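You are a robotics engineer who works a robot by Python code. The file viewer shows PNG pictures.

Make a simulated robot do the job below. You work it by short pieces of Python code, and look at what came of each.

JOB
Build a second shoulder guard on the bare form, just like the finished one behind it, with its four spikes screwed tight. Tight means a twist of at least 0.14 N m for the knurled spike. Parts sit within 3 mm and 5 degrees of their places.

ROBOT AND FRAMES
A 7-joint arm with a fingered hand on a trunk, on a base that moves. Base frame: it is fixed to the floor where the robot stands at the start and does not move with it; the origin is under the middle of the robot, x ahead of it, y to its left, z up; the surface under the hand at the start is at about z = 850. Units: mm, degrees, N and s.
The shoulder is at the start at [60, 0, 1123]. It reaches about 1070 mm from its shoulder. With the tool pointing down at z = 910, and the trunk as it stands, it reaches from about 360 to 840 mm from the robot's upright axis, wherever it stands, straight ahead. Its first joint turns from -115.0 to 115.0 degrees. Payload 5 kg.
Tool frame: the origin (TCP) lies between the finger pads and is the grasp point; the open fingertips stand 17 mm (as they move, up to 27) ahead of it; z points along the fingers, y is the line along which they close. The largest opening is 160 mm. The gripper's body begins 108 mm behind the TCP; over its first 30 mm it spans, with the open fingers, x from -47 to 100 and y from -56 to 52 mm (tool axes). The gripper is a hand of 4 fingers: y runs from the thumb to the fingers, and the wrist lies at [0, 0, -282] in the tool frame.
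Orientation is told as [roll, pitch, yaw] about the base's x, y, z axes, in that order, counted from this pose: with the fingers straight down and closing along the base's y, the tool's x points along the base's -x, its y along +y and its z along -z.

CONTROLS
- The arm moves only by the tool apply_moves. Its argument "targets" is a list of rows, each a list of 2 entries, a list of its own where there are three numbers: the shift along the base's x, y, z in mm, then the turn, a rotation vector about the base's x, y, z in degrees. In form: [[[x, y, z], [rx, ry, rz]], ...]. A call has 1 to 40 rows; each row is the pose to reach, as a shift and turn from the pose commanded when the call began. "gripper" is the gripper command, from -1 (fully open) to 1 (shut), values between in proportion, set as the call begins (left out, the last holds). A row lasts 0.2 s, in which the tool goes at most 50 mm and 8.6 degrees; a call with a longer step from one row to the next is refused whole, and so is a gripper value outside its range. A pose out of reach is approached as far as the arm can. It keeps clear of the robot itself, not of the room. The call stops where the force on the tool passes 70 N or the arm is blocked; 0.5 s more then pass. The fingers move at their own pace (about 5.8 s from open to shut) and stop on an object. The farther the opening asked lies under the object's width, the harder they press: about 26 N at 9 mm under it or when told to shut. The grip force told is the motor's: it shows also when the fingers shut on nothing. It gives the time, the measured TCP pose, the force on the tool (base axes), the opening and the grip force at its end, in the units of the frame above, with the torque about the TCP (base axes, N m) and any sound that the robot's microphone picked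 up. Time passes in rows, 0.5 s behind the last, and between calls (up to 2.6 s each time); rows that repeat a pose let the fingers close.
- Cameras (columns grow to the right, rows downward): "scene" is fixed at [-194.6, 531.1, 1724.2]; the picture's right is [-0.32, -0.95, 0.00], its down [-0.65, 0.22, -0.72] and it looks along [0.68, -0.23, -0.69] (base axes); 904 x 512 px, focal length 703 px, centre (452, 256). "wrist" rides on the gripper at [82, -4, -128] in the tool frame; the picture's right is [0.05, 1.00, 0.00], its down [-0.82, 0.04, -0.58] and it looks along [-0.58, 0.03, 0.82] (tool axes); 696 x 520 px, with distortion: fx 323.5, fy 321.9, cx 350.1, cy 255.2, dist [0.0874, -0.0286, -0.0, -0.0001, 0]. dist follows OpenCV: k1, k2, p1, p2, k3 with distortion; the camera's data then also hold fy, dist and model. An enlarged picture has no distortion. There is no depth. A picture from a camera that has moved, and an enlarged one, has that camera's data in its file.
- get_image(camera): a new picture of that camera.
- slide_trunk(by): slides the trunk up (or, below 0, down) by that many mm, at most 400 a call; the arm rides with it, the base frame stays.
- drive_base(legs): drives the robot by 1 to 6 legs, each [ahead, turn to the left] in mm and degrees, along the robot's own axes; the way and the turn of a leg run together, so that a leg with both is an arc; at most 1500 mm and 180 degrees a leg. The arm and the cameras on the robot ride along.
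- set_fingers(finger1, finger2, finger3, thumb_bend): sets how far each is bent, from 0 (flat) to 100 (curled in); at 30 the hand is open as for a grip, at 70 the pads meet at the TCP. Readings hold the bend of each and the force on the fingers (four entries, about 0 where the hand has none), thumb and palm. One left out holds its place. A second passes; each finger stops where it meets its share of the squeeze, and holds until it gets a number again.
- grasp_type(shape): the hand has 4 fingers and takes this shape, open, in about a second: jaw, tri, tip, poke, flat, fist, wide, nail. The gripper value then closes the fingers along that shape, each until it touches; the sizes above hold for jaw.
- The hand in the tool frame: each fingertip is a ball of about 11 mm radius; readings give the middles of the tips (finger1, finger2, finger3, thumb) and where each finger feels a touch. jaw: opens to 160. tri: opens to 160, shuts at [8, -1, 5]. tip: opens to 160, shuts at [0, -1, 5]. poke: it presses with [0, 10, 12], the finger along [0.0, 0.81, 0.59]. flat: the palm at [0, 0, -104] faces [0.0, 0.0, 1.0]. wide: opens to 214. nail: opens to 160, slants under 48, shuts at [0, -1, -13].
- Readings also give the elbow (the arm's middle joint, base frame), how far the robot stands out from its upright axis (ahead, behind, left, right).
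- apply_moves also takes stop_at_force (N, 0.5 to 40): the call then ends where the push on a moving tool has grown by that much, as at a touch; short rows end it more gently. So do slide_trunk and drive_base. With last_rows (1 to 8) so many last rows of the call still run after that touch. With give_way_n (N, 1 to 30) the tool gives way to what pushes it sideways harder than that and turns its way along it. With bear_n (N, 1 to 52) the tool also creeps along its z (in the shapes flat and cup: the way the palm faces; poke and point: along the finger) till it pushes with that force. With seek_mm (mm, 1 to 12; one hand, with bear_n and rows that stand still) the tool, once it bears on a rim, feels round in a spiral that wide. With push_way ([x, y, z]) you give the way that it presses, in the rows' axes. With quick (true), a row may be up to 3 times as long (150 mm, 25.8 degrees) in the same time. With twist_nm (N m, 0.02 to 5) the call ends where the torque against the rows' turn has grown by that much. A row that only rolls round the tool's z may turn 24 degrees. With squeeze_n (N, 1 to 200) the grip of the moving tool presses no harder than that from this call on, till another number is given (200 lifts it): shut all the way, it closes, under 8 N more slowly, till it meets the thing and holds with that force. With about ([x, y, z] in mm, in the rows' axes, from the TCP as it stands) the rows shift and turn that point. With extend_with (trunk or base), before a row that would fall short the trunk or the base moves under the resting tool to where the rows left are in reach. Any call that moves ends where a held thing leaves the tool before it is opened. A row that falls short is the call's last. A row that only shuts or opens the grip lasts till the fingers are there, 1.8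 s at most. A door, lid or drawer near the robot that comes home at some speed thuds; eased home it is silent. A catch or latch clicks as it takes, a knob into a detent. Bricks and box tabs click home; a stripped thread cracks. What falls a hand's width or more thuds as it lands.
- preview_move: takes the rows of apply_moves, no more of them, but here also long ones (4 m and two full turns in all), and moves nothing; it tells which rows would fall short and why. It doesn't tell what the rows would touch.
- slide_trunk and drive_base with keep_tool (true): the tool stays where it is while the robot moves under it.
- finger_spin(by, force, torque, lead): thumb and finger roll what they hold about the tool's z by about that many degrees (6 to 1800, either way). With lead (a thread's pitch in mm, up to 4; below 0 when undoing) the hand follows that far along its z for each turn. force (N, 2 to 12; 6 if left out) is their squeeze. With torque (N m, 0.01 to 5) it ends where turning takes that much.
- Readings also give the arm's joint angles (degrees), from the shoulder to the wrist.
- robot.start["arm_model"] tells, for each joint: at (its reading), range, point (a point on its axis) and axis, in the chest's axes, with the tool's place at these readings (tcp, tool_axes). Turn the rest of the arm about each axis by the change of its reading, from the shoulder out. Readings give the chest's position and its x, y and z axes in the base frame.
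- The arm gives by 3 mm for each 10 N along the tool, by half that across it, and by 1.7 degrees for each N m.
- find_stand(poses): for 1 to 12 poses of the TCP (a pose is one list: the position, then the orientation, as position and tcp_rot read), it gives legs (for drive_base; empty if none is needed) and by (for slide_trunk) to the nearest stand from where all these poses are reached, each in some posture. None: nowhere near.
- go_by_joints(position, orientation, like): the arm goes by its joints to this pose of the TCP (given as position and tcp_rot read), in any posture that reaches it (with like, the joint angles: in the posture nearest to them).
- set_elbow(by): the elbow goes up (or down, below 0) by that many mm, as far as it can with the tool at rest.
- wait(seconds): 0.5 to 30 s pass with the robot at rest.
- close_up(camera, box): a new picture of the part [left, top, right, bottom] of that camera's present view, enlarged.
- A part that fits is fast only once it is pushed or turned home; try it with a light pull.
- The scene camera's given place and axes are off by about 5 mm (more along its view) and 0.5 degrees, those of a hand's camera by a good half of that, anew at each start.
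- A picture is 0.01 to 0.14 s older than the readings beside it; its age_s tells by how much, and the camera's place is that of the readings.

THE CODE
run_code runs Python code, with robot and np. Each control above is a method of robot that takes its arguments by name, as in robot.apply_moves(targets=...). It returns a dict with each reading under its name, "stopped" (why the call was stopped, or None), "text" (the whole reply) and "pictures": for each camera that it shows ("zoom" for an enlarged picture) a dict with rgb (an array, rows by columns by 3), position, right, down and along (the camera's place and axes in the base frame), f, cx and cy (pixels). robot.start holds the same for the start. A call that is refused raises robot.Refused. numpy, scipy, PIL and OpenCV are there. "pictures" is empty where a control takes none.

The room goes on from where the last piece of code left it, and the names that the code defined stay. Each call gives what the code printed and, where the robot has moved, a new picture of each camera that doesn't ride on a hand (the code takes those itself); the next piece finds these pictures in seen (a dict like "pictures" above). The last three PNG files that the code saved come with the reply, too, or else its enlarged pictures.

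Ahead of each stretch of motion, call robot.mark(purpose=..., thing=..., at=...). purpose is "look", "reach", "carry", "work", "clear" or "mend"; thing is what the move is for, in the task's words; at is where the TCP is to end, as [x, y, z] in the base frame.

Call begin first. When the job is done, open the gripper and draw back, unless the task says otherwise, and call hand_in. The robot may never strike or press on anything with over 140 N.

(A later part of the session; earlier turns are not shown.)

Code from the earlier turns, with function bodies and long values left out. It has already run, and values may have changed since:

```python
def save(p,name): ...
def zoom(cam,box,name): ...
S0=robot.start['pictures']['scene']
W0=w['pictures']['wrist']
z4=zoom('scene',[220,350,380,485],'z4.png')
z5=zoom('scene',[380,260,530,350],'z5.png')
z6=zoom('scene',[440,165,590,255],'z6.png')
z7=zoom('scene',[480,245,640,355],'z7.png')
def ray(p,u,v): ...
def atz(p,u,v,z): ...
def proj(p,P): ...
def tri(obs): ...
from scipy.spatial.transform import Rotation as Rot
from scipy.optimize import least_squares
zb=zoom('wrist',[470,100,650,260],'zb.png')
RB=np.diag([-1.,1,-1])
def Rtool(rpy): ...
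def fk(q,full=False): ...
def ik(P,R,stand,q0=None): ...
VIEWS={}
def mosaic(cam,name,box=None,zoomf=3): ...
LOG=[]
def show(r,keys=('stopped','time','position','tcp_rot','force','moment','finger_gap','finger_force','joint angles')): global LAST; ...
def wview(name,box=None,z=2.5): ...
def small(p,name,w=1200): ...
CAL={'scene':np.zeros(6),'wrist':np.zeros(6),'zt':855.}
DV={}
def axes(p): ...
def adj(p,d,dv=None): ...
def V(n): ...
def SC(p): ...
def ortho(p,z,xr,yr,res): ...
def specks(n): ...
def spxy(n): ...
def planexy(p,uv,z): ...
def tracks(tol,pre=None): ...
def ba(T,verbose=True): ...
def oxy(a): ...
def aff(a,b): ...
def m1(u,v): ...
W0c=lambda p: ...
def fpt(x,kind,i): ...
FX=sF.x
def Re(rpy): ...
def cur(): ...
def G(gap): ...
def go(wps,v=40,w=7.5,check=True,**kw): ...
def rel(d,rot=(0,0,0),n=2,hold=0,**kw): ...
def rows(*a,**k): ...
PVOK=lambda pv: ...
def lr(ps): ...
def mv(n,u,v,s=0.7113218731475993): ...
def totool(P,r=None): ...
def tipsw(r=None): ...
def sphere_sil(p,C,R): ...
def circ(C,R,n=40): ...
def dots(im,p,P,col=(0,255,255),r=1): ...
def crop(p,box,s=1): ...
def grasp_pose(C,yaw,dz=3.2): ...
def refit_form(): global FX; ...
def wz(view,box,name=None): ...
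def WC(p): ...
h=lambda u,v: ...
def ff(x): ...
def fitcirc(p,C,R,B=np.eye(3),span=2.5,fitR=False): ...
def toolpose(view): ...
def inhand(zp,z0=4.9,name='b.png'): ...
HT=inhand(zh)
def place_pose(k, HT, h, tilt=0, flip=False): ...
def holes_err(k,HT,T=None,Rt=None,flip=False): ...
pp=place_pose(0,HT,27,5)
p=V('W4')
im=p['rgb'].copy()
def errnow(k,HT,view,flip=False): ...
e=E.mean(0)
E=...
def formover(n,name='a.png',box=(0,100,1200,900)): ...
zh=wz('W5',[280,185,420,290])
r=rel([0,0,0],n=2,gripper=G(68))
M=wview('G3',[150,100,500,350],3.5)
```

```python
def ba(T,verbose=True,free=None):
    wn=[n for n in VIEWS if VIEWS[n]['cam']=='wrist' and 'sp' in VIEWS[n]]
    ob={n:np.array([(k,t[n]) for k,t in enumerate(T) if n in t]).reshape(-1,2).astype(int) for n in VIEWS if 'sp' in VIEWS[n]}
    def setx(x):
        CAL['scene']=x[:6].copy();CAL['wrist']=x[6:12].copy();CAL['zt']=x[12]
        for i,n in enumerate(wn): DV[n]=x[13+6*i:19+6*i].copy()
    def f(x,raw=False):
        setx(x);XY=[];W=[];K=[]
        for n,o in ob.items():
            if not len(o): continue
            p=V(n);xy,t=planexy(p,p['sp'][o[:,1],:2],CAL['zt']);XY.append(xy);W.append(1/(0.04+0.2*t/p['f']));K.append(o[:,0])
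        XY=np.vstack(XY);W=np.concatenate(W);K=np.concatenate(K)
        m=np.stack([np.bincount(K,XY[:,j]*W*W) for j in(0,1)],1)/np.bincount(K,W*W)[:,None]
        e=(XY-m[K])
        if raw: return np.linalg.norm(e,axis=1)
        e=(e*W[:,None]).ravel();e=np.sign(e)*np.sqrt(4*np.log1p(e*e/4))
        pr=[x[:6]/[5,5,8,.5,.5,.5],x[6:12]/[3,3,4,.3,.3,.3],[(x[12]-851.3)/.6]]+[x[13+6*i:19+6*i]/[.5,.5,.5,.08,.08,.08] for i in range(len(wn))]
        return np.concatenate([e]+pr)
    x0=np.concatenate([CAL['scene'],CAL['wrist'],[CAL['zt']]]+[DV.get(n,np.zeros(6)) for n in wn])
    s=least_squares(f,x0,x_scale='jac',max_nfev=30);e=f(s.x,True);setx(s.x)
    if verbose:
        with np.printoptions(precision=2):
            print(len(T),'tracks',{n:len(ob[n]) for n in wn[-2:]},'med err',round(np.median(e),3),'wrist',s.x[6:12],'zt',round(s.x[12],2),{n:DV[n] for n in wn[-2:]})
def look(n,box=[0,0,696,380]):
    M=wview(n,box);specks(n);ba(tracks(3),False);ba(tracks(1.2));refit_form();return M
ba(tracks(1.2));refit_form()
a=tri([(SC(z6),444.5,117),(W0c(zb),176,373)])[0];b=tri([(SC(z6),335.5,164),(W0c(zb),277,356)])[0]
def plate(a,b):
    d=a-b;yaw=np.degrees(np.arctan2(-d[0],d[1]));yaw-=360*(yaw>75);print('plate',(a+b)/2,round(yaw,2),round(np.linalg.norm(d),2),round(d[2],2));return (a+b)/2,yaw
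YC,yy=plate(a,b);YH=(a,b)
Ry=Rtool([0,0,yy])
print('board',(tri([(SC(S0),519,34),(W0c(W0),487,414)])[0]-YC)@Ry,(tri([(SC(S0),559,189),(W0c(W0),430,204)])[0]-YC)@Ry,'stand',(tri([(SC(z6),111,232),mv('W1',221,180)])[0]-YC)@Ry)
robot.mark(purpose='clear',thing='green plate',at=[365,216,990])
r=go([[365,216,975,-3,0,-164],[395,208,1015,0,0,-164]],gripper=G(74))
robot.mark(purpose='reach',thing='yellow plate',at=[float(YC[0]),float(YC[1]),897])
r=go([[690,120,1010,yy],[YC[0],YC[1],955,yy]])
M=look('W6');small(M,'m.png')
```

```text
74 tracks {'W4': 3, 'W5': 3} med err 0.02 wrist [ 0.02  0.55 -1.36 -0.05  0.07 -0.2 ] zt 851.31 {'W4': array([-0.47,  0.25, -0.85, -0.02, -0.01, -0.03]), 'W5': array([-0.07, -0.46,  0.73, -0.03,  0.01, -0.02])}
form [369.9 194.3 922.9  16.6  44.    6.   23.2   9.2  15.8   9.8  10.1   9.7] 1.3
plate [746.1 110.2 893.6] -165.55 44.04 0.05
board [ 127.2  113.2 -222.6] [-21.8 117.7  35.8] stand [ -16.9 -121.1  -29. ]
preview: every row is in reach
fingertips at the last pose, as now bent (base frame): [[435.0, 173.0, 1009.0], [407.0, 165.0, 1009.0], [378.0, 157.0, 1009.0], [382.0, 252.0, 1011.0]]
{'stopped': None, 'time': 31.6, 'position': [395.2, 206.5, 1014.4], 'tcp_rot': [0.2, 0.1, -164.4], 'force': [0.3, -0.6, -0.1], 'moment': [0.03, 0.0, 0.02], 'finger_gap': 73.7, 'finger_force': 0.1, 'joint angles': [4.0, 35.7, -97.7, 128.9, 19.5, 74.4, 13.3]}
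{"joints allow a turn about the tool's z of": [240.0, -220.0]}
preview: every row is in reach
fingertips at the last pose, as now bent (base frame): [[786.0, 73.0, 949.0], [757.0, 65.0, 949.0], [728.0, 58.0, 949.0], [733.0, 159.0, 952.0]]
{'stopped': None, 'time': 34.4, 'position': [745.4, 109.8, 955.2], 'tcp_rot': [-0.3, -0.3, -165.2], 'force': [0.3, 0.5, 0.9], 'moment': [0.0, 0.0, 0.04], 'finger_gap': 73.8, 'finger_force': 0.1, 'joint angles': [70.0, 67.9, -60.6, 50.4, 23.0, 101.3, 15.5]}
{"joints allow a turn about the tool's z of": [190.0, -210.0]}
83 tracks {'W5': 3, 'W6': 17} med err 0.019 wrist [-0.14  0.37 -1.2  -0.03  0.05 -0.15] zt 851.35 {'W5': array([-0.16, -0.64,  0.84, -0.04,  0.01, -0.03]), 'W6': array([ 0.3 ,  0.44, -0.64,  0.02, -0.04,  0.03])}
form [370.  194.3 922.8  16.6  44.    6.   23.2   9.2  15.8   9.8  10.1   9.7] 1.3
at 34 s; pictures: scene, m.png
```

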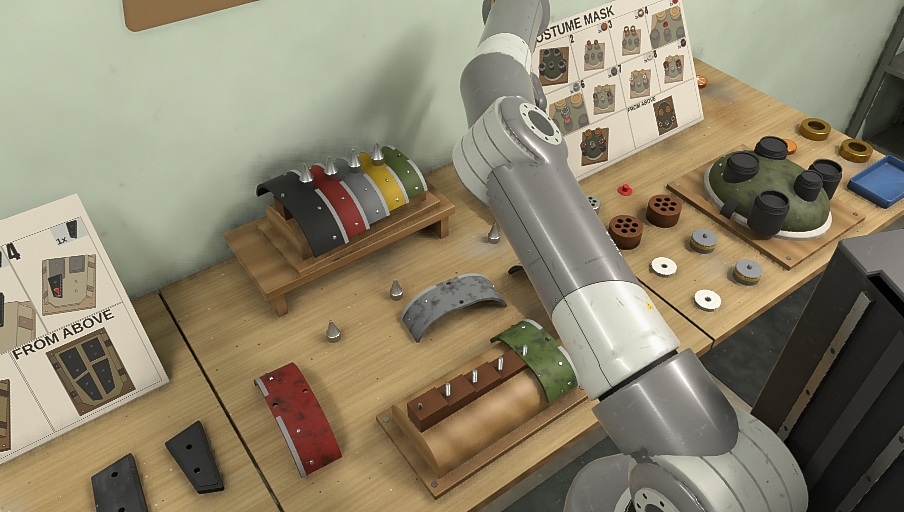

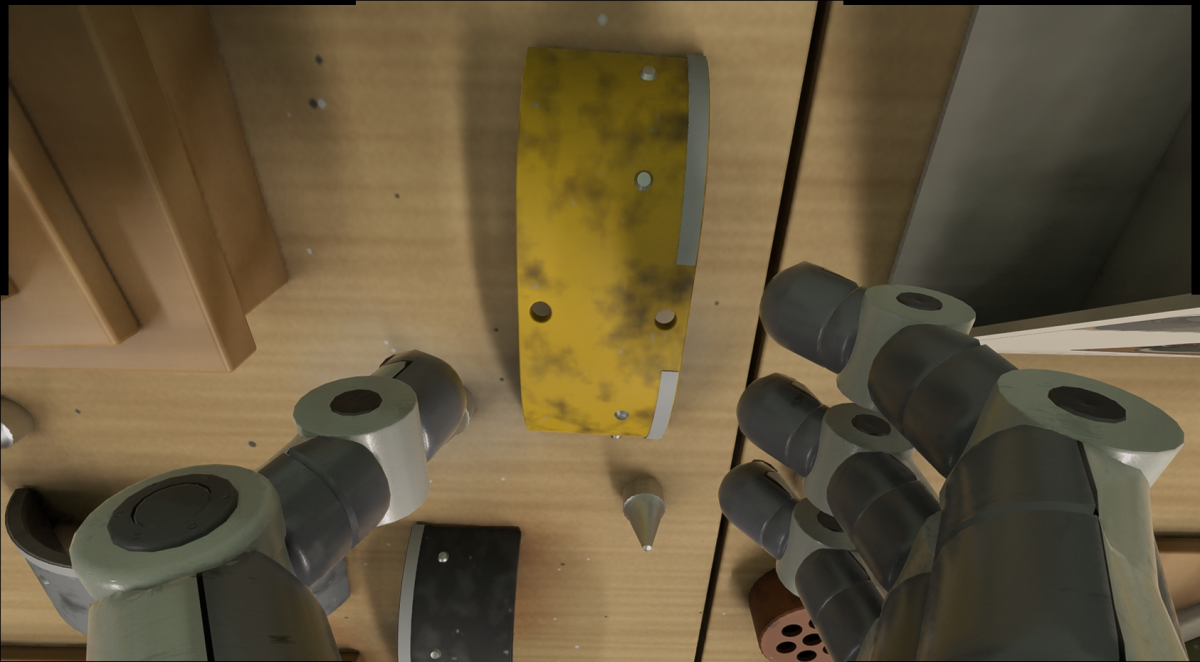

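```python
def grasp_pose(C,yaw,dz=4.3):
    P=np.array(C)-Rtool([0,0,yaw])@[0.2,-0.2,dz];return [*P,yaw]
def pick(C,yaw,thing):
    gp=grasp_pose(C,yaw);robot.mark(purpose='reach',thing=thing,at=[float(a) for a in gp[:3]])
    r=go([gp],v=18,check=False);t=totool(C);print('plate in tool',t)
    assert r['stopped'] is None and abs(t[2]-4.3)<1.8 and np.abs(t[:2]).max()<3
    r=rel([0,0,0],n=2,gripper=1,squeeze_n=15);print(r['finger forces'],r['fingertips'],totool(C));return r
a=tri([(SC(z6),444.5,117),mv('W6',665.5,319.5)]);b=tri([(SC(z6),335.5,164),mv('W6',541,312)]);print(a,b)
YC,yy=plate(a[0],b[0])
r=pick(YC,yy,'yellow plate')
M=wview('G4',[150,60,550,400],2.5);small(M,'m.png')
```

```text
(array([751.4,  88.4, 893.4]), [np.float64(0.03824618635745437), np.float64(0.0382461863574331)]) (array([740.5, 131. , 893.2]), [np.float64(0.11095834856574607), np.float64(0.11095834856582007)])
plate [746.  109.7 893.3] -165.67 43.91 0.14
{'stopped': None, 'time': 35.9, 'position': [745.2, 110.8, 896.1], 'tcp_rot': [-0.1, 0.0, -165.9], 'force': [-0.1, -1.0, -0.3], 'moment': [0.01, 0.0, 0.01], 'finger_gap': 73.8, 'finger_force': 0.0, 'joint angles': [69.3, 71.1, -58.9, 53.3, 27.7, 94.0, 17.9]}
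{"joints allow a turn about the tool's z of": [170.0, -220.0]}
plate in tool [0.5 1.3 2.8]
{'stopped': None, 'time': 37.5, 'position': [745.3, 110.8, 896.4], 'tcp_rot': [-0.1, 0.1, -165.8], 'force': [-0.4, -0.9, 0.6], 'moment': [0.0, 0.02, 0.01], 'finger_gap': 54.7, 'finger_force': 14.6, 'joint angles': [69.3, 71.1, -58.9, 53.3, 27.7, 94.0, 17.9]}
{'mean force': [-0.24, 0.19, 0.1], 'touch': [[30.0, 28.9, 6.9], [-0.2, 28.7, 5.8], [-29.5, 29.5, 6.9], [0.1, -31.3, 5.6]], "joints allow a turn about the tool's z of": [170.0, -220.0]}
[4.5, 5.0, 4.4, 0.1, 13.8, 0.0] [[30.6, 38.1, 6.2], [-0.6, 38.0, 7.0], [-30.3, 37.5, 6.5], [-0.1, -40.0, 4.1]] [0.4 1.2 3.1]
at 38 s; pictures: scene, m.png
```

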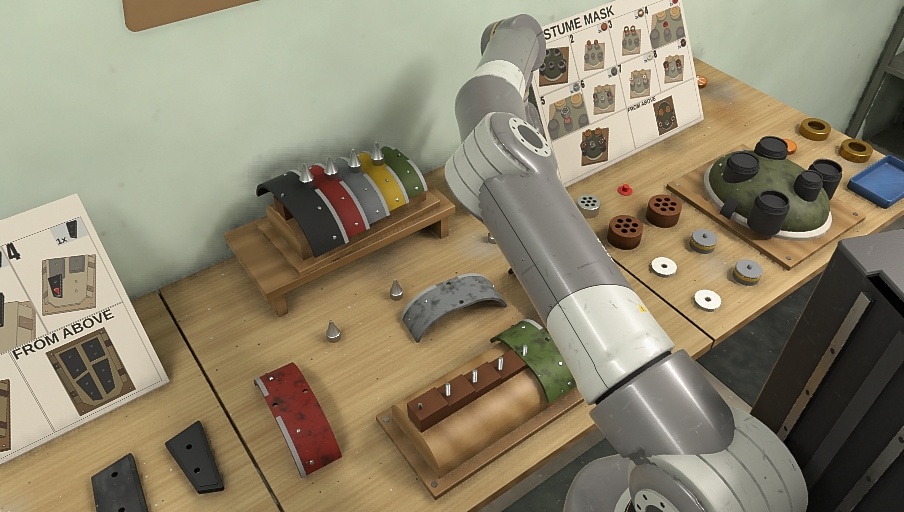

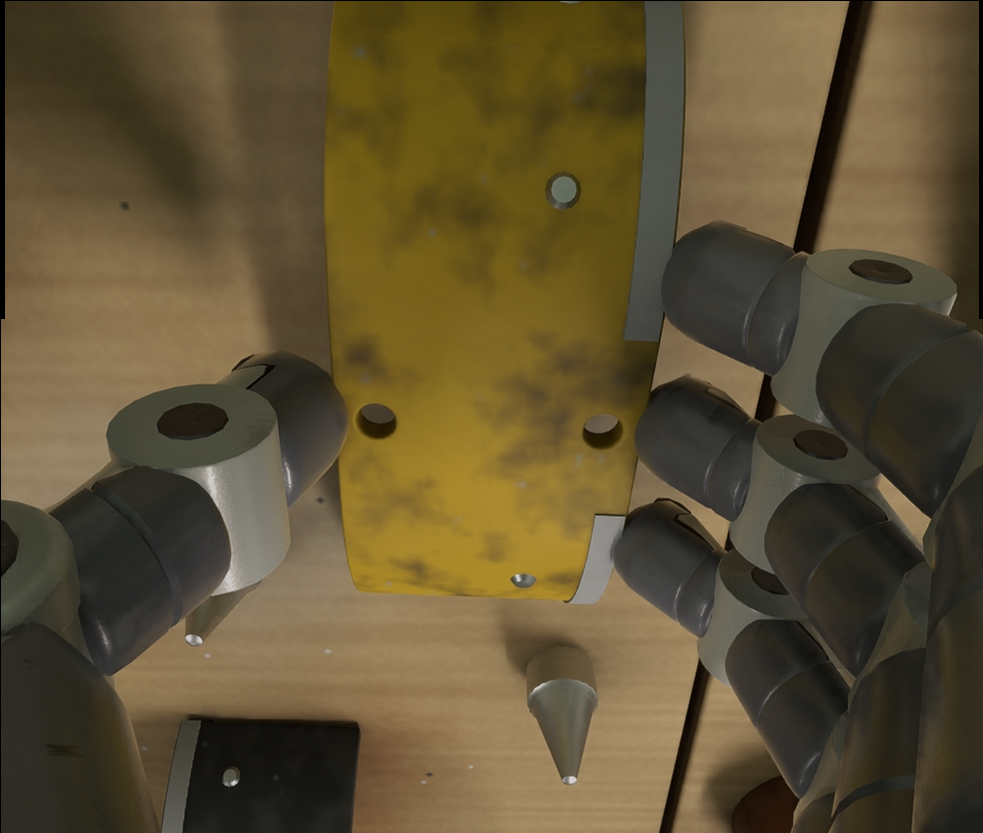

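```python
M=look('W7');T,Rt=toolpose('W7');z0=((YC-T)@Rt)[2];print((YC-T)@Rt)
zh=wz('W7',[280,185,420,290]);HT=inhand(zh,z0)
```

```text
87 tracks {'W6': 21, 'W7': 10} med err 0.019 wrist [ 0.02  0.34 -1.27 -0.05  0.06 -0.18] zt 851.32 {'W6': array([ 0.27,  0.83, -0.77,  0.02, -0.06,  0.03]), 'W7': array([ 0.14, -0.74,  0.56, -0.01,  0.05, -0.01])}
form [370.  194.3 922.8  16.6  44.    6.   23.2   9.2  15.8   9.8  10.1   9.7] 1.4
[0.4 0.5 3.7]
 R 3.9 score 0.83
 R 3.9 score 0.79
tool (given depth) [  0.45 -22.2    3.67   0.5   21.7    3.67] 
tool (by spacing) [  0.26 -22.24   3.97   0.31  21.76   3.97]
at 38 s; pictures: b.png
```

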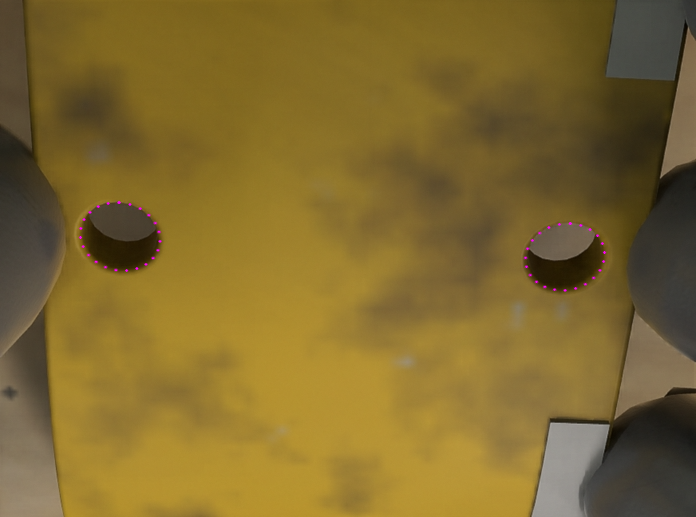

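```python
pp=place_pose(1,HT,28,3);print(np.array(pp))
robot.mark(purpose='carry',thing='yellow plate',at=[float(pp[0]),float(pp[1]),float(pp[2]-17)])
r=go([[745,111,950,-165.8],[690,130,1020,-165.5],[420,235,1030,-2,0,pp[5]],[pp[0],pp[1],1005,*pp[3:]],[pp[0],pp[1],985,*pp[3:]],pp],v=32)
M=look('W8');zh=wz('W8',[280,185,420,290]);HT=inhand(zh,z0);E=holes_err(1,HT,*toolpose('W8'));formover('W8')
```

```text
[ 350.9  256.9  965.4   -3.    -0.  -163.5]
preview: every row is in reach
fingertips at the last pose, as now bent (base frame): [[391.0, 229.0, 959.0], [362.0, 221.0, 958.0], [333.0, 212.0, 959.0], [340.0, 295.0, 965.0]]
{'stopped': None, 'time': 42.0, 'position': [349.7, 255.1, 967.6], 'tcp_rot': [-2.5, 0.1, -163.6], 'force': [-0.6, -0.2, -0.5], 'moment': [0.0, 0.03, 0.0], 'finger_gap': 55.1, 'finger_force': 14.7, 'joint angles': [-4.1, 35.5, -96.2, 137.8, 27.5, 67.9, 15.9]}
{'touch': [[29.9, 28.6, 6.8], [-0.4, 29.2, 6.2], [-30.1, 29.2, 8.0], [0.3, -31.9, 5.7]], "joints allow a turn about the tool's z of": [240.0, -250.0]}
87 tracks {'W7': 10, 'W8': 5} med err 0.02 wrist [ 0.05  0.36 -1.36 -0.05  0.05 -0.2 ] zt 851.31 {'W7': array([ 0.12, -0.78,  0.48, -0.02,  0.05, -0.01]), 'W8': array([ 0.2 ,  0.34,  0.19,  0.03, -0.01, -0.04])}
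form [369.9 194.3 922.9  16.6  44.    6.   23.2   9.2  15.8   9.8  10.1   9.7] 1.5
 R 3.9 score 0.75
 R 3.8 score 0.93
tool (given depth) [  1.55 -21.4    3.67   1.55  22.1    3.67] 
tool (by spacing) [  0.61 -21.61   5.19   0.61  22.39   5.19]
hole - pin (x,y,height over seat): plain [ 0.07 -1.9  29.45] trim [-0.18 -1.7  27.53]
at 42 s; pictures: scene, b.png, a.png
```

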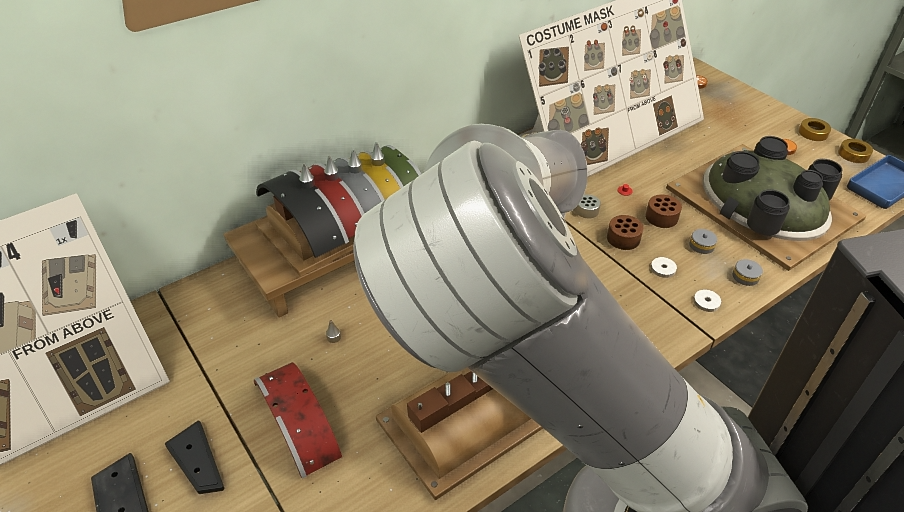

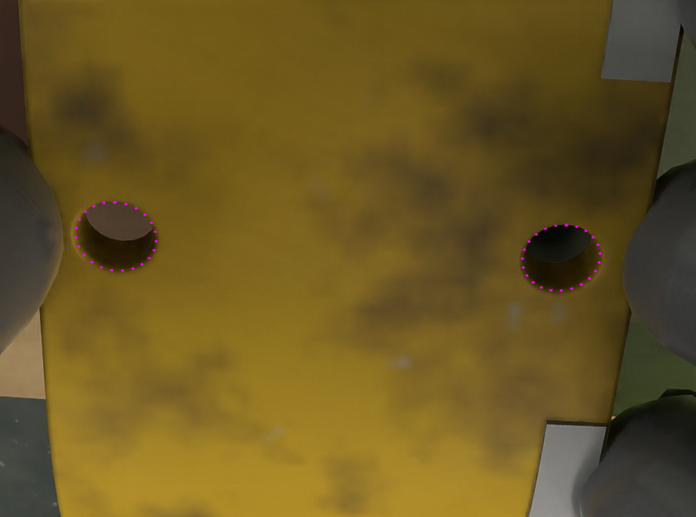

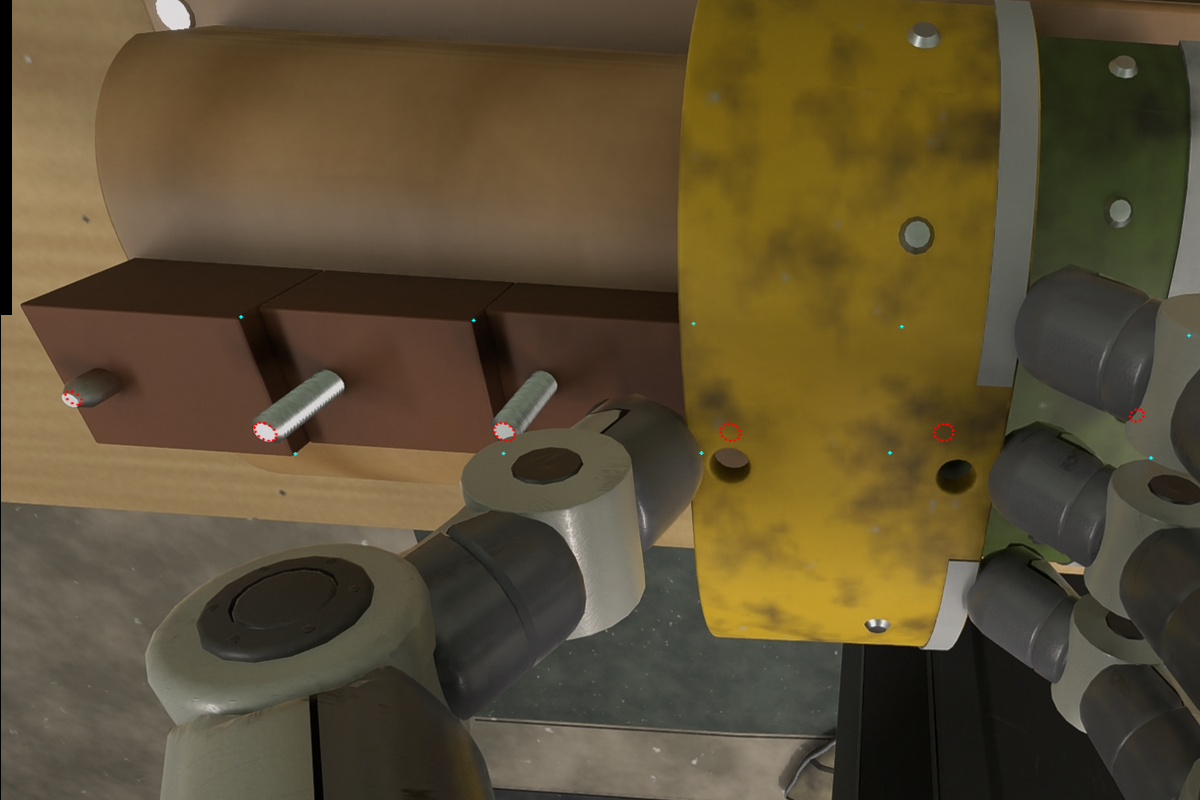

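```python
ts=[];Rs=[]
for n,p in VIEWS.items():
    if p['cam']!='wrist': continue
    Rt=Rtool(p['read']['tcp_rot']);ts.append((p['position']-p['read']['position'])@Rt);Rs.append(Rt.T@axes(p))
print(np.array(ts).T);HE_t=np.median(ts,0);HE_R=Rot.from_matrix(Rs).mean().as_matrix();print(HE_t)
def toolpose(view):
    p=adj(VIEWS[view],np.zeros(6),DV.get(view));Rt=axes(p)@HE_R.T;return p['position']-Rt@HE_t,Rt
T,Rt=toolpose('W7');z0=((YC-T)@Rt)[2];print((YC-T)@Rt)
HT=inhand(zh,z0);E=holes_err(1,HT,*toolpose('W8'))
for n in DV: print(n,toolpose(n)[0],VIEWS[n]['read']['position'])
```

```text
[[  80.2   81.9   82.8   81.1   81.3   83.5   83.3   83.3   81.4   80.8   82.5   82.5   83. ]
 [  -4.    -5.2   -5.9   -6.1   -4.2   -3.3   -3.5   -3.5   -3.3   -2.8   -4.2   -4.2   -3.2]
 [-126.6 -127.  -128.6 -126.6 -126.8 -127.5 -127.5 -127.5 -127.1 -128.1 -128.7 -128.7 -127.1]]
[  82.5   -4.  -127.5]
[0.3 0.6 4.8]
 R 3.9 score 0.74
 R 3.9 score 0.93
tool (given depth) [  0.4  -22.45   4.82   0.25  21.5    4.82] 
tool (by spacing) [  0.31 -22.47   4.97   0.16  21.53   4.97]
hole - pin (x,y,height over seat): plain [-0.34 -1.89 28.78] trim [-0.61 -1.94 26.83]
W0 [ 614.1 -142.8 1195.7] [611.8, -142.7, 1196.2]
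W1 [ 504.3  377.6 1196. ] [502.9, 378.4, 1197.0]
W2 [630.7 655.  959.8] [630.0, 657.2, 958.9]
W3 [ 363.6  214.2 1003.6] [364.7, 214.4, 1003.7]
W4 [362.2 215.  958.9] [361.8, 215.1, 959.7]
W5 [363.4 214.8 943.2] [362.7, 215.8, 942.4]
W6 [744.1 109.3 955.1] [745.4, 109.8, 955.2]
W7 [745.5 110.2 898.1] [745.3, 110.8, 896.4]
W8 [350.5 254.7 967.5] [349.7, 255.1, 967.6]
at 42 s; pictures: b.png
```

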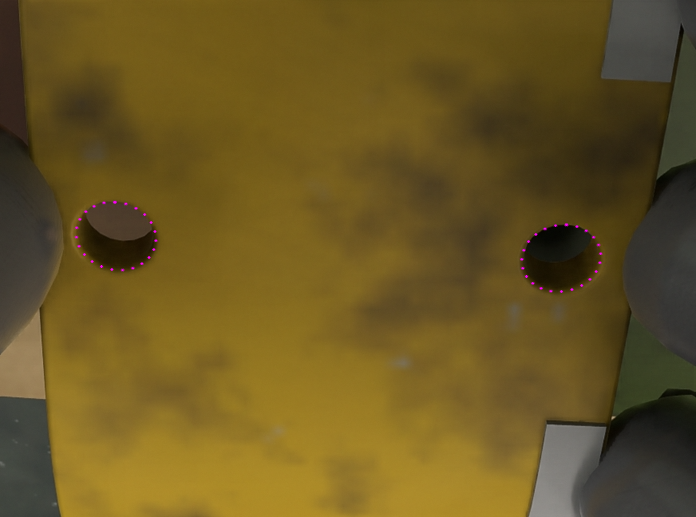

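```python
HE_t=np.array([82.2,-4.05,-127.6])
EST=None
_cur=cur
def cur(): return _cur() if EST is None else EST.copy()
def setest(view):
    global EST
    T,Rt=toolpose(view);e=Rot.from_matrix(Rt@RB).as_euler('xyz',degrees=True);e[2]-=360*(e[2]>75);EST=np.r_[T,e]
def act(T,**kw):
    global EST
    c=cur();r=robot.apply_moves(targets=T,**kw);show(r)
    if r['stopped'] is None and not any(k in kw for k in('bear_n','give_way_n')):
        e=(Rot.from_rotvec(np.radians(T[-1][1]))*Re(c[3:])).as_euler('xyz',degrees=True);e[2]-=360*(e[2]>75);EST=np.r_[c[:3]+T[-1][0],e]
    else: EST=None
    return r
def go(wps,v=40,w=7.5,check=True,**kw):
    T=rows(wps,v,w)
    if check:
        pv=robot.preview_move(targets=T)
        if not PVOK(pv): raise RuntimeError(pv['text'])
    return act(T,**kw)
def rel(d,rot=(0,0,0),n=2,hold=0,**kw):
    T=[[(np.array(d,float)*(i+1)/n).tolist(),(np.array(rot,float)*(i+1)/n).tolist()] for i in range(n)];T+=[T[-1]]*hold
    return act(T,**kw)
def look(n,box=[0,0,696,380]):
    M=wview(n,box);specks(n);ba(tracks(3),False);ba(tracks(1.2));refit_form();setest(n);print('est',EST);return M
def thread(E,hend=11):
    e=E.mean(0);D=E[0,2]-hend
    zs_=[1.5,3.5]+list(np.arange(6,D-3,3))+[D-2,D-1,D]
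    return act([[[-e[0],-e[1],-float(z)],[0,0,0]] for z in zs_],stop_at_force=3)
setest('W8')
r=thread(E);print(r['finger forces'])
M=wview('G5',[150,100,500,350],3.5);small(M,'m.png');holes_err(1,HT)
```

```text
{'stopped': "stopped in row 8: the force on the tool changed by as much as was asked; the commanded pose now lies on the row's line, as far along as the tool got", 'time': 44.3, 'position': [351.2, 259.8, 951.6], 'tcp_rot': [-2.5, 0.1, -163.6], 'force': [0.5, -0.5, -0.7], 'moment': [-0.02, 0.0, 0.0], 'finger_gap': 54.9, 'finger_force': 14.9, 'joint angles': [-1.6, 36.0, -92.3, 138.6, 30.8, 65.4, 15.5]}
{'touch': [[30.0, 28.7, 7.4], [0.1, 29.5, 6.1], [-30.6, 28.6, 6.5], [0.0, -30.5, 6.7]], "joints allow a turn about the tool's z of": [240.0, -230.0], 'stopped in row 8': "the force on the tool changed by as much as was asked; the commanded pose now lies on the row's line, as far along as the tool got"}
[5.1, 5.4, 5.1, 0.0, 14.8, 0.1]
hole - pin (x,y,height over seat): plain [ 0.38  3.18 12.83] trim [ 0.08  3.13 10.91]
at 44 s; pictures: scene, m.png
```

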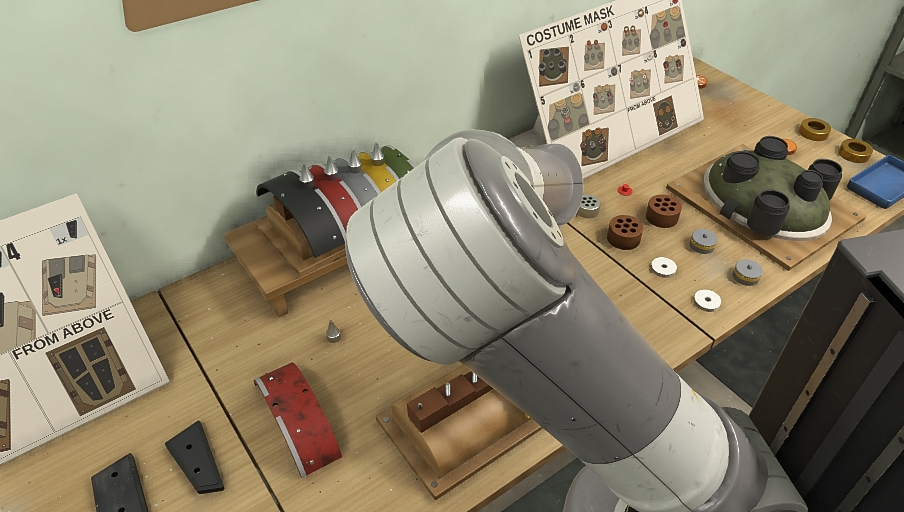

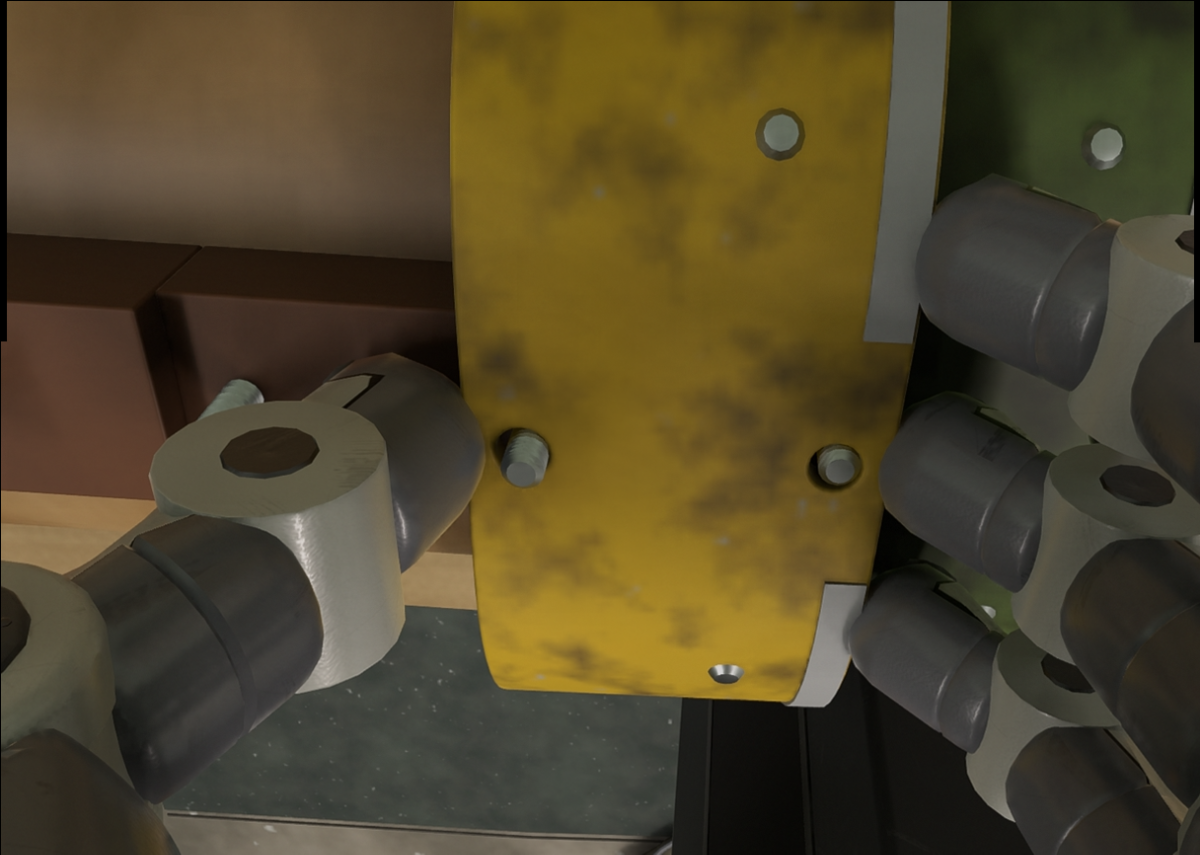

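```python
GRC,gy=plate(tri([(SC(z5),414.5,135),mv('W1',465,102.5)])[0],tri([(SC(z5),487.5,238),mv('W1',509,43)])[0])
EST=np.array(place_pose(1,HT,12,2.5))
robot.mark(purpose='clear',thing='yellow plate',at=[365,260,1000])
r=rel([0,0,0],n=2,gripper=G(70))
M=wview('G6',[150,100,500,350],3.5);small(M,'a.png',800)
r=go([[351,257,980,-1.5,0,-163.5],[370,260,1005,0,0,-155]])
robot.mark(purpose='reach',thing='grey plate',at=[float(GRC[0]),float(GRC[1]),903])
r=go([[490,280,1000,gy-12],[GRC[0],GRC[1],960,gy]],gripper=G(74))
M=look('W9');small(M,'m.png')
```

```text
plate [525.2 282.9 898.8] -81.7 44.28 -0.48
{'stopped': None, 'time': 45.6, 'position': [351.1, 259.9, 951.7], 'tcp_rot': [-2.5, 0.1, -163.6], 'force': [-0.3, -0.2, -0.6], 'moment': [0.0, -0.01, 0.0], 'finger_gap': 69.3, 'finger_force': 0.0, 'joint angles': [-1.7, 36.1, -92.3, 138.6, 30.8, 65.4, 15.5]}
{'mean force': [0.13, -0.29, 0.12], "joints allow a turn about the tool's z of": [240.0, -230.0]}
{'stopped': None, 'time': 46.9, 'position': [370.4, 261.4, 1005.2], 'tcp_rot': [-0.3, 0.1, -155.4], 'force': [0.5, 0.5, -0.7], 'moment': [0.01, 0.02, 0.03], 'finger_gap': 69.5, 'finger_force': 0.0, 'joint angles': [-8.4, 34.1, -99.9, 132.9, 20.0, 71.4, 13.9]}
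{"joints allow a turn about the tool's z of": [240.0, -220.0]}
{'stopped': None, 'time': 49.8, 'position': [524.7, 283.1, 959.9], 'tcp_rot': [-0.3, 0.3, -81.9], 'force': [-1.0, 0.1, -0.1], 'moment': [-0.01, -0.03, 0.01], 'finger_gap': 72.9, 'finger_force': 0.1, 'joint angles': [33.6, 33.6, -53.8, 108.1, 15.2, 65.3, -44.4]}
{"joints allow a turn about the tool's z of": [300.0, -150.0]}
93 tracks {'W8': 5, 'W9': 14} med err 0.021 wrist [-0.04  0.33 -1.37 -0.07  0.06 -0.19] zt 851.31 {'W8': array([ 0.25,  0.36,  0.19,  0.03, -0.02, -0.04]), 'W9': array([-0.26, -0.33,  0.04, -0.05, -0.05,  0.  ])}
form [369.9 194.4 922.9  16.6  44.    6.   23.2   9.2  15.8   9.8  10.1   9.7] 1.5
est [525.  282.8 960.4  -0.3   0.2 -81.8]
at 50 s; pictures: scene, a.png, m.png
```

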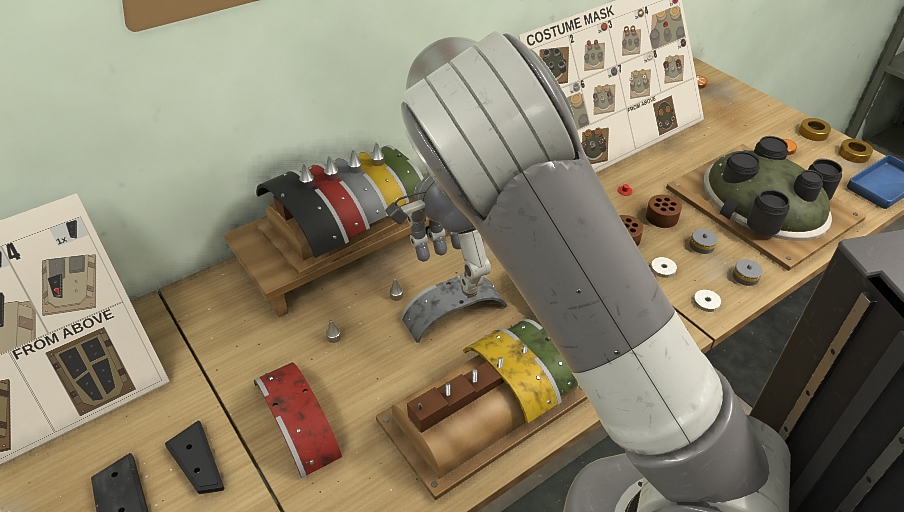

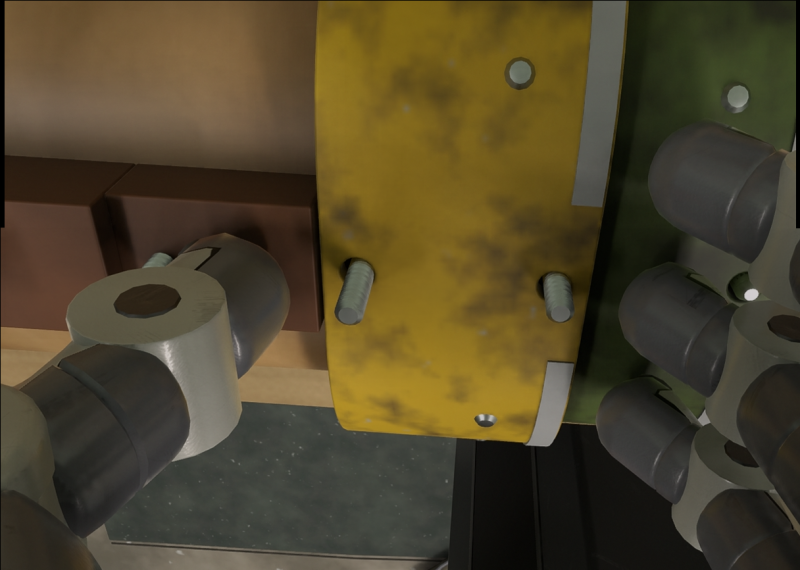

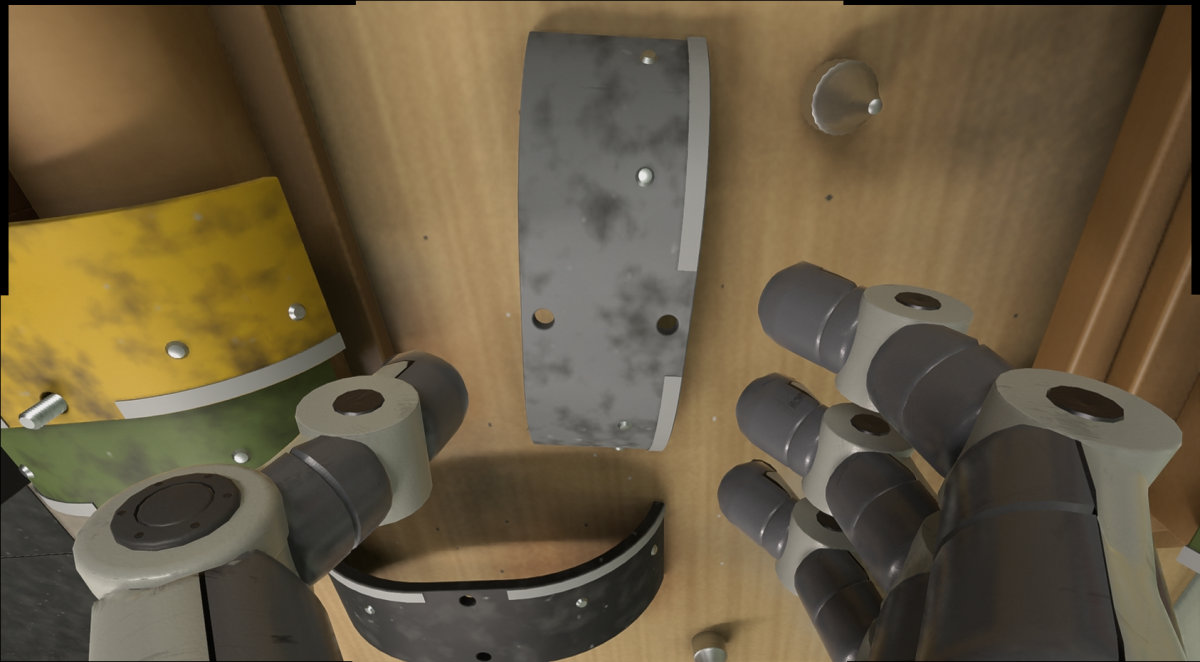

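```python
def pick(C,yaw,thing):
    gp=grasp_pose(C,yaw);robot.mark(purpose='reach',thing=thing,at=[float(a) for a in gp[:3]])
    r=go([gp],v=18,check=False);t=totool(C);print('plate in tool',t)
    assert r['stopped'] is None and abs(t[2]-4.3)<2.8 and np.abs(t[:2]).max()<4 and max(r['finger forces'])<1
    r=rel([0,0,0],n=2,gripper=1,squeeze_n=15);print(r['finger forces'],r['fingertips'],totool(C))
    assert 53<r['finger_gap']<58 and len(r['touch'])==4
    return r
GRC,gy=plate(tri([(SC(z5),414.5,135),mv('W9',667,324.5)])[0],tri([(SC(z5),487.5,238),mv('W9',543,319)])[0])
r=pick(GRC,gy,'grey plate')
M=look('W10');T,Rt=toolpose('W10');z0=((GRC-T)@Rt)[2];print((GRC-T)@Rt)
zh=wz('W10',[280,185,420,290]);HT=inhand(zh,z0)
pp=place_pose(2,HT,28,3);print(np.array(pp))
robot.mark(purpose='carry',thing='grey plate',at=[float(pp[0]),float(pp[1]),float(pp[2]-17)])
r=go([[525,283,970,gy],[500,286,1025,gy-15],[400,296,1040,-2,0,pp[5]+12],[pp[0],pp[1],1018,*pp[3:]],[pp[0],pp[1],995,*pp[3:]],pp],v=32)
M=look('W11');zh=wz('W11',[280,185,420,290]);HT=inhand(zh,z0);E=holes_err(2,HT,*toolpose('W11'));formover('W11')
```

```text
plate [525.6 282.7 898.3] -81.42 44.03 -0.14
{'stopped': None, 'time': 51.3, 'position': [526.3, 284.4, 900.1], 'tcp_rot': [-0.1, 0.0, -81.4], 'force': [0.2, 0.6, -0.3], 'moment': [-0.02, 0.01, 0.02], 'finger_gap': 72.9, 'finger_force': 0.2, 'joint angles': [36.4, 39.2, -50.1, 109.8, 23.6, 58.4, -47.1]}
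{"joints allow a turn about the tool's z of": [300.0, -180.0]}
plate in tool [-1.6 -1.   1.8]
{'stopped': None, 'time': 52.9, 'position': [526.3, 284.6, 900.3], 'tcp_rot': [-0.1, 0.0, -81.4], 'force': [0.3, -0.1, -0.1], 'moment': [-0.01, 0.0, -0.01], 'finger_gap': 55.7, 'finger_force': 15.3, 'joint angles': [36.3, 39.2, -50.1, 109.9, 23.6, 58.3, -47.1]}
{'mean force': [-0.02, 0.15, 0.02], 'touch': [[29.9, 30.3, 5.9], [0.2, 29.6, 6.0], [-29.7, 29.5, 6.4], [0.0, -29.8, 4.0]], "joints allow a turn about the tool's z of": [300.0, -180.0]}
[4.4, 4.4, 4.5, 0.1, 13.3, 0.0] [[29.4, 37.8, 5.2], [-0.1, 37.8, 6.2], [-29.4, 37.5, 6.3], [-0.5, -39.7, 4.6]] [-1.8 -1.   2. ]
95 tracks {'W9': 16, 'W10': 10} med err 0.021 wrist [-0.03  0.3  -1.29 -0.06  0.05 -0.19] zt 851.33 {'W9': array([-0.24, -0.35,  0.11, -0.05, -0.07,  0.01]), 'W10': array([-0.16,  0.04, -0.59,  0.02,  0.06, -0.03])}
form [369.9 194.4 922.9  16.6  44.    6.   23.2   9.2  15.8   9.8  10.1   9.7] 1.5
est [526.7 283.5 901.5  -0.1  -0.1 -81.3]
[-0.6 -1.3  3.3]
 R 3.9 score 0.71
 R 3.9 score 0.93
tool (given depth) [ -1.25 -22.35   3.26  -0.95  21.9    3.26] 
tool (by spacing) [ -0.77 -22.25   2.51  -0.48  21.75   2.51]
[ 339.5  299.4  970.6   -3.    -0.  -163.8]
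{'stopped': None, 'time': 57.0, 'position': [339.7, 299.2, 973.1], 'tcp_rot': [-2.6, -0.1, -163.9], 'force': [-0.2, 0.5, 0.5], 'moment': [-0.03, -0.02, -0.02], 'finger_gap': 55.6, 'finger_force': 14.7, 'joint angles': [-13.0, 37.5, -98.4, 138.0, 27.8, 70.4, 21.8]}
{'touch': [[30.3, 29.9, 5.8], [0.2, 30.3, 5.4], [-29.7, 30.4, 5.7], [0.4, -29.7, 3.7]], "joints allow a turn about the tool's z of": [230.0, -240.0]}
97 tracks {'W10': 10, 'W11': 9} med err 0.02 wrist [-0.03  0.31 -1.24 -0.05  0.04 -0.19] zt 851.32 {'W10': array([-0.11,  0.03, -0.58,  0.02,  0.05, -0.03]), 'W11': array([-0.39,  0.4 , -0.05,  0.06, -0.01, -0.07])}
form [370.  194.3 922.9  16.6  44.    6.   23.2   9.2  15.8   9.8  10.1   9.6] 1.5
est [ 339.9  298.9  972.5   -2.6   -0.1 -163.9]
 R 3.9 score 0.69
 R 3.9 score 0.85
tool (given depth) [ -1.25 -22.3    3.26  -0.9   21.85   3.26] 
tool (by spacing) [ -0.96 -22.24   2.81  -0.61  21.76   2.81]
hole - pin (x,y,height over seat): plain [ 0.32 -0.53 29.65] trim [ 0.29 -0.6  27.66]
at 57 s; pictures: scene, b.png, a.png
```

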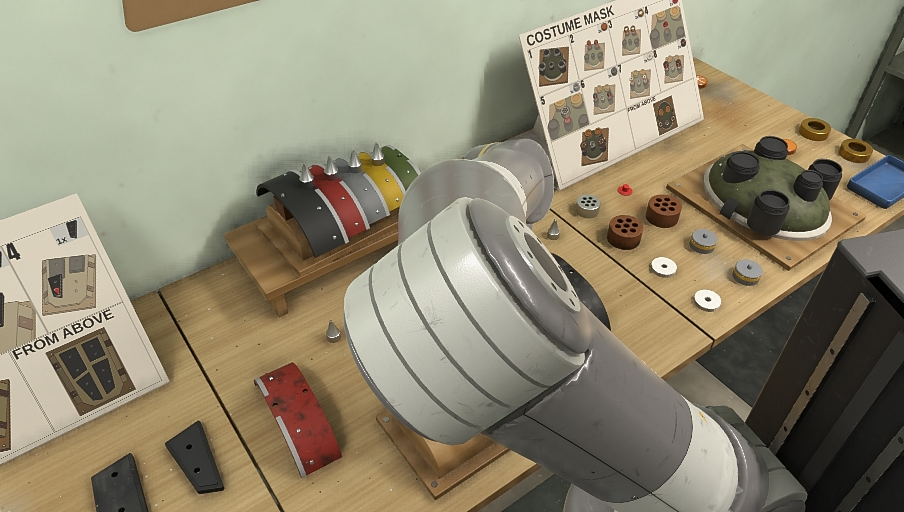

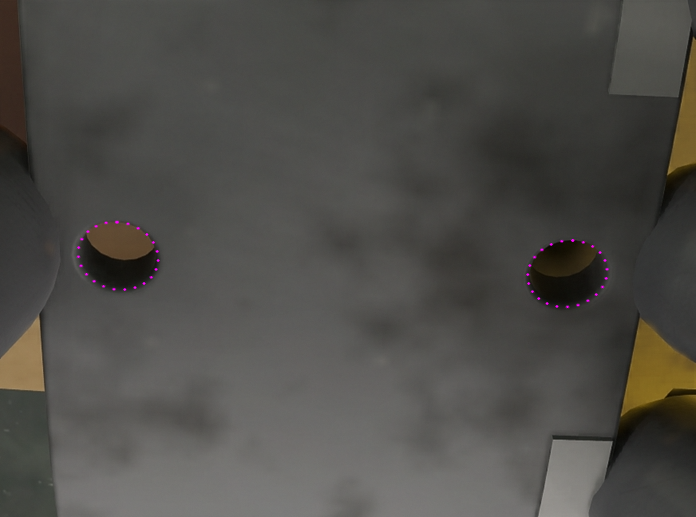

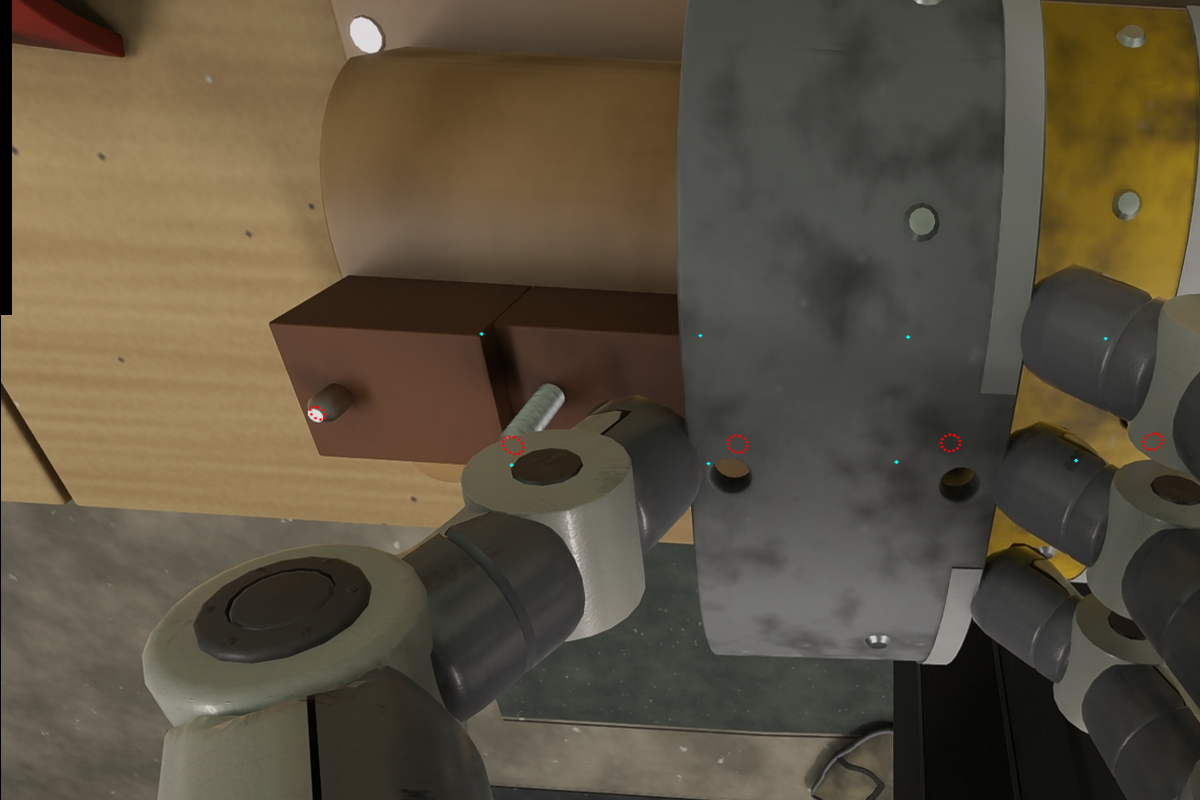

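```python
r=thread(E,13.5);print(r['finger forces'])
M=wview('G7',[150,100,500,350],3.5);small(M,'m.png',900);holes_err(2,HT)
RC,ry=plate(tri([(SC(z4),358,209),mv('W1',863.5,326.5)])[0],tri([(SC(z4),472,154.5),mv('W1',830,291.5)])[0])
BC,by=plate(tri([(SC(z7),406,173.5),mv('W9',468,601),mv('W3',977,7)])[0],tri([(SC(z7),506,123),mv('W9',484,657),mv('W3',1113,17.5)])[0])
```

```text
{'stopped': "stopped in row 8: the force on the tool changed by as much as was asked; the commanded pose now lies on the row's line, as far along as the tool got", 'time': 59.3, 'position': [339.0, 300.0, 956.1], 'tcp_rot': [-2.7, 0.0, -163.9], 'force': [0.1, 0.3, 2.6], 'moment': [0.08, 0.0, -0.01], 'finger_gap': 55.6, 'finger_force': 14.5, 'joint angles': [-10.6, 37.8, -94.8, 138.9, 31.0, 67.9, 21.1]}
{'touch': [[29.8, 30.3, 5.9], [0.1, 29.6, 5.5], [-29.5, 30.7, 5.4], [-0.5, -31.6, 6.7]], "joints allow a turn about the tool's z of": [230.0, -240.0], 'stopped in row 8': "the force on the tool changed by as much as was asked; the commanded pose now lies on the row's line, as far along as the tool got"}
[4.6, 4.5, 4.6, 0.0, 15.5, 0.0]
hole - pin (x,y,height over seat): plain [-0.59  0.6  13.26] trim [-0.61  0.53 11.18]
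plate [408.3 561.7 903.9] 12.16 43.99 -1.1
plate [493.7 114.5 909.3] 15.05 43.9 0.12
at 59 s; pictures: scene, m.png
```

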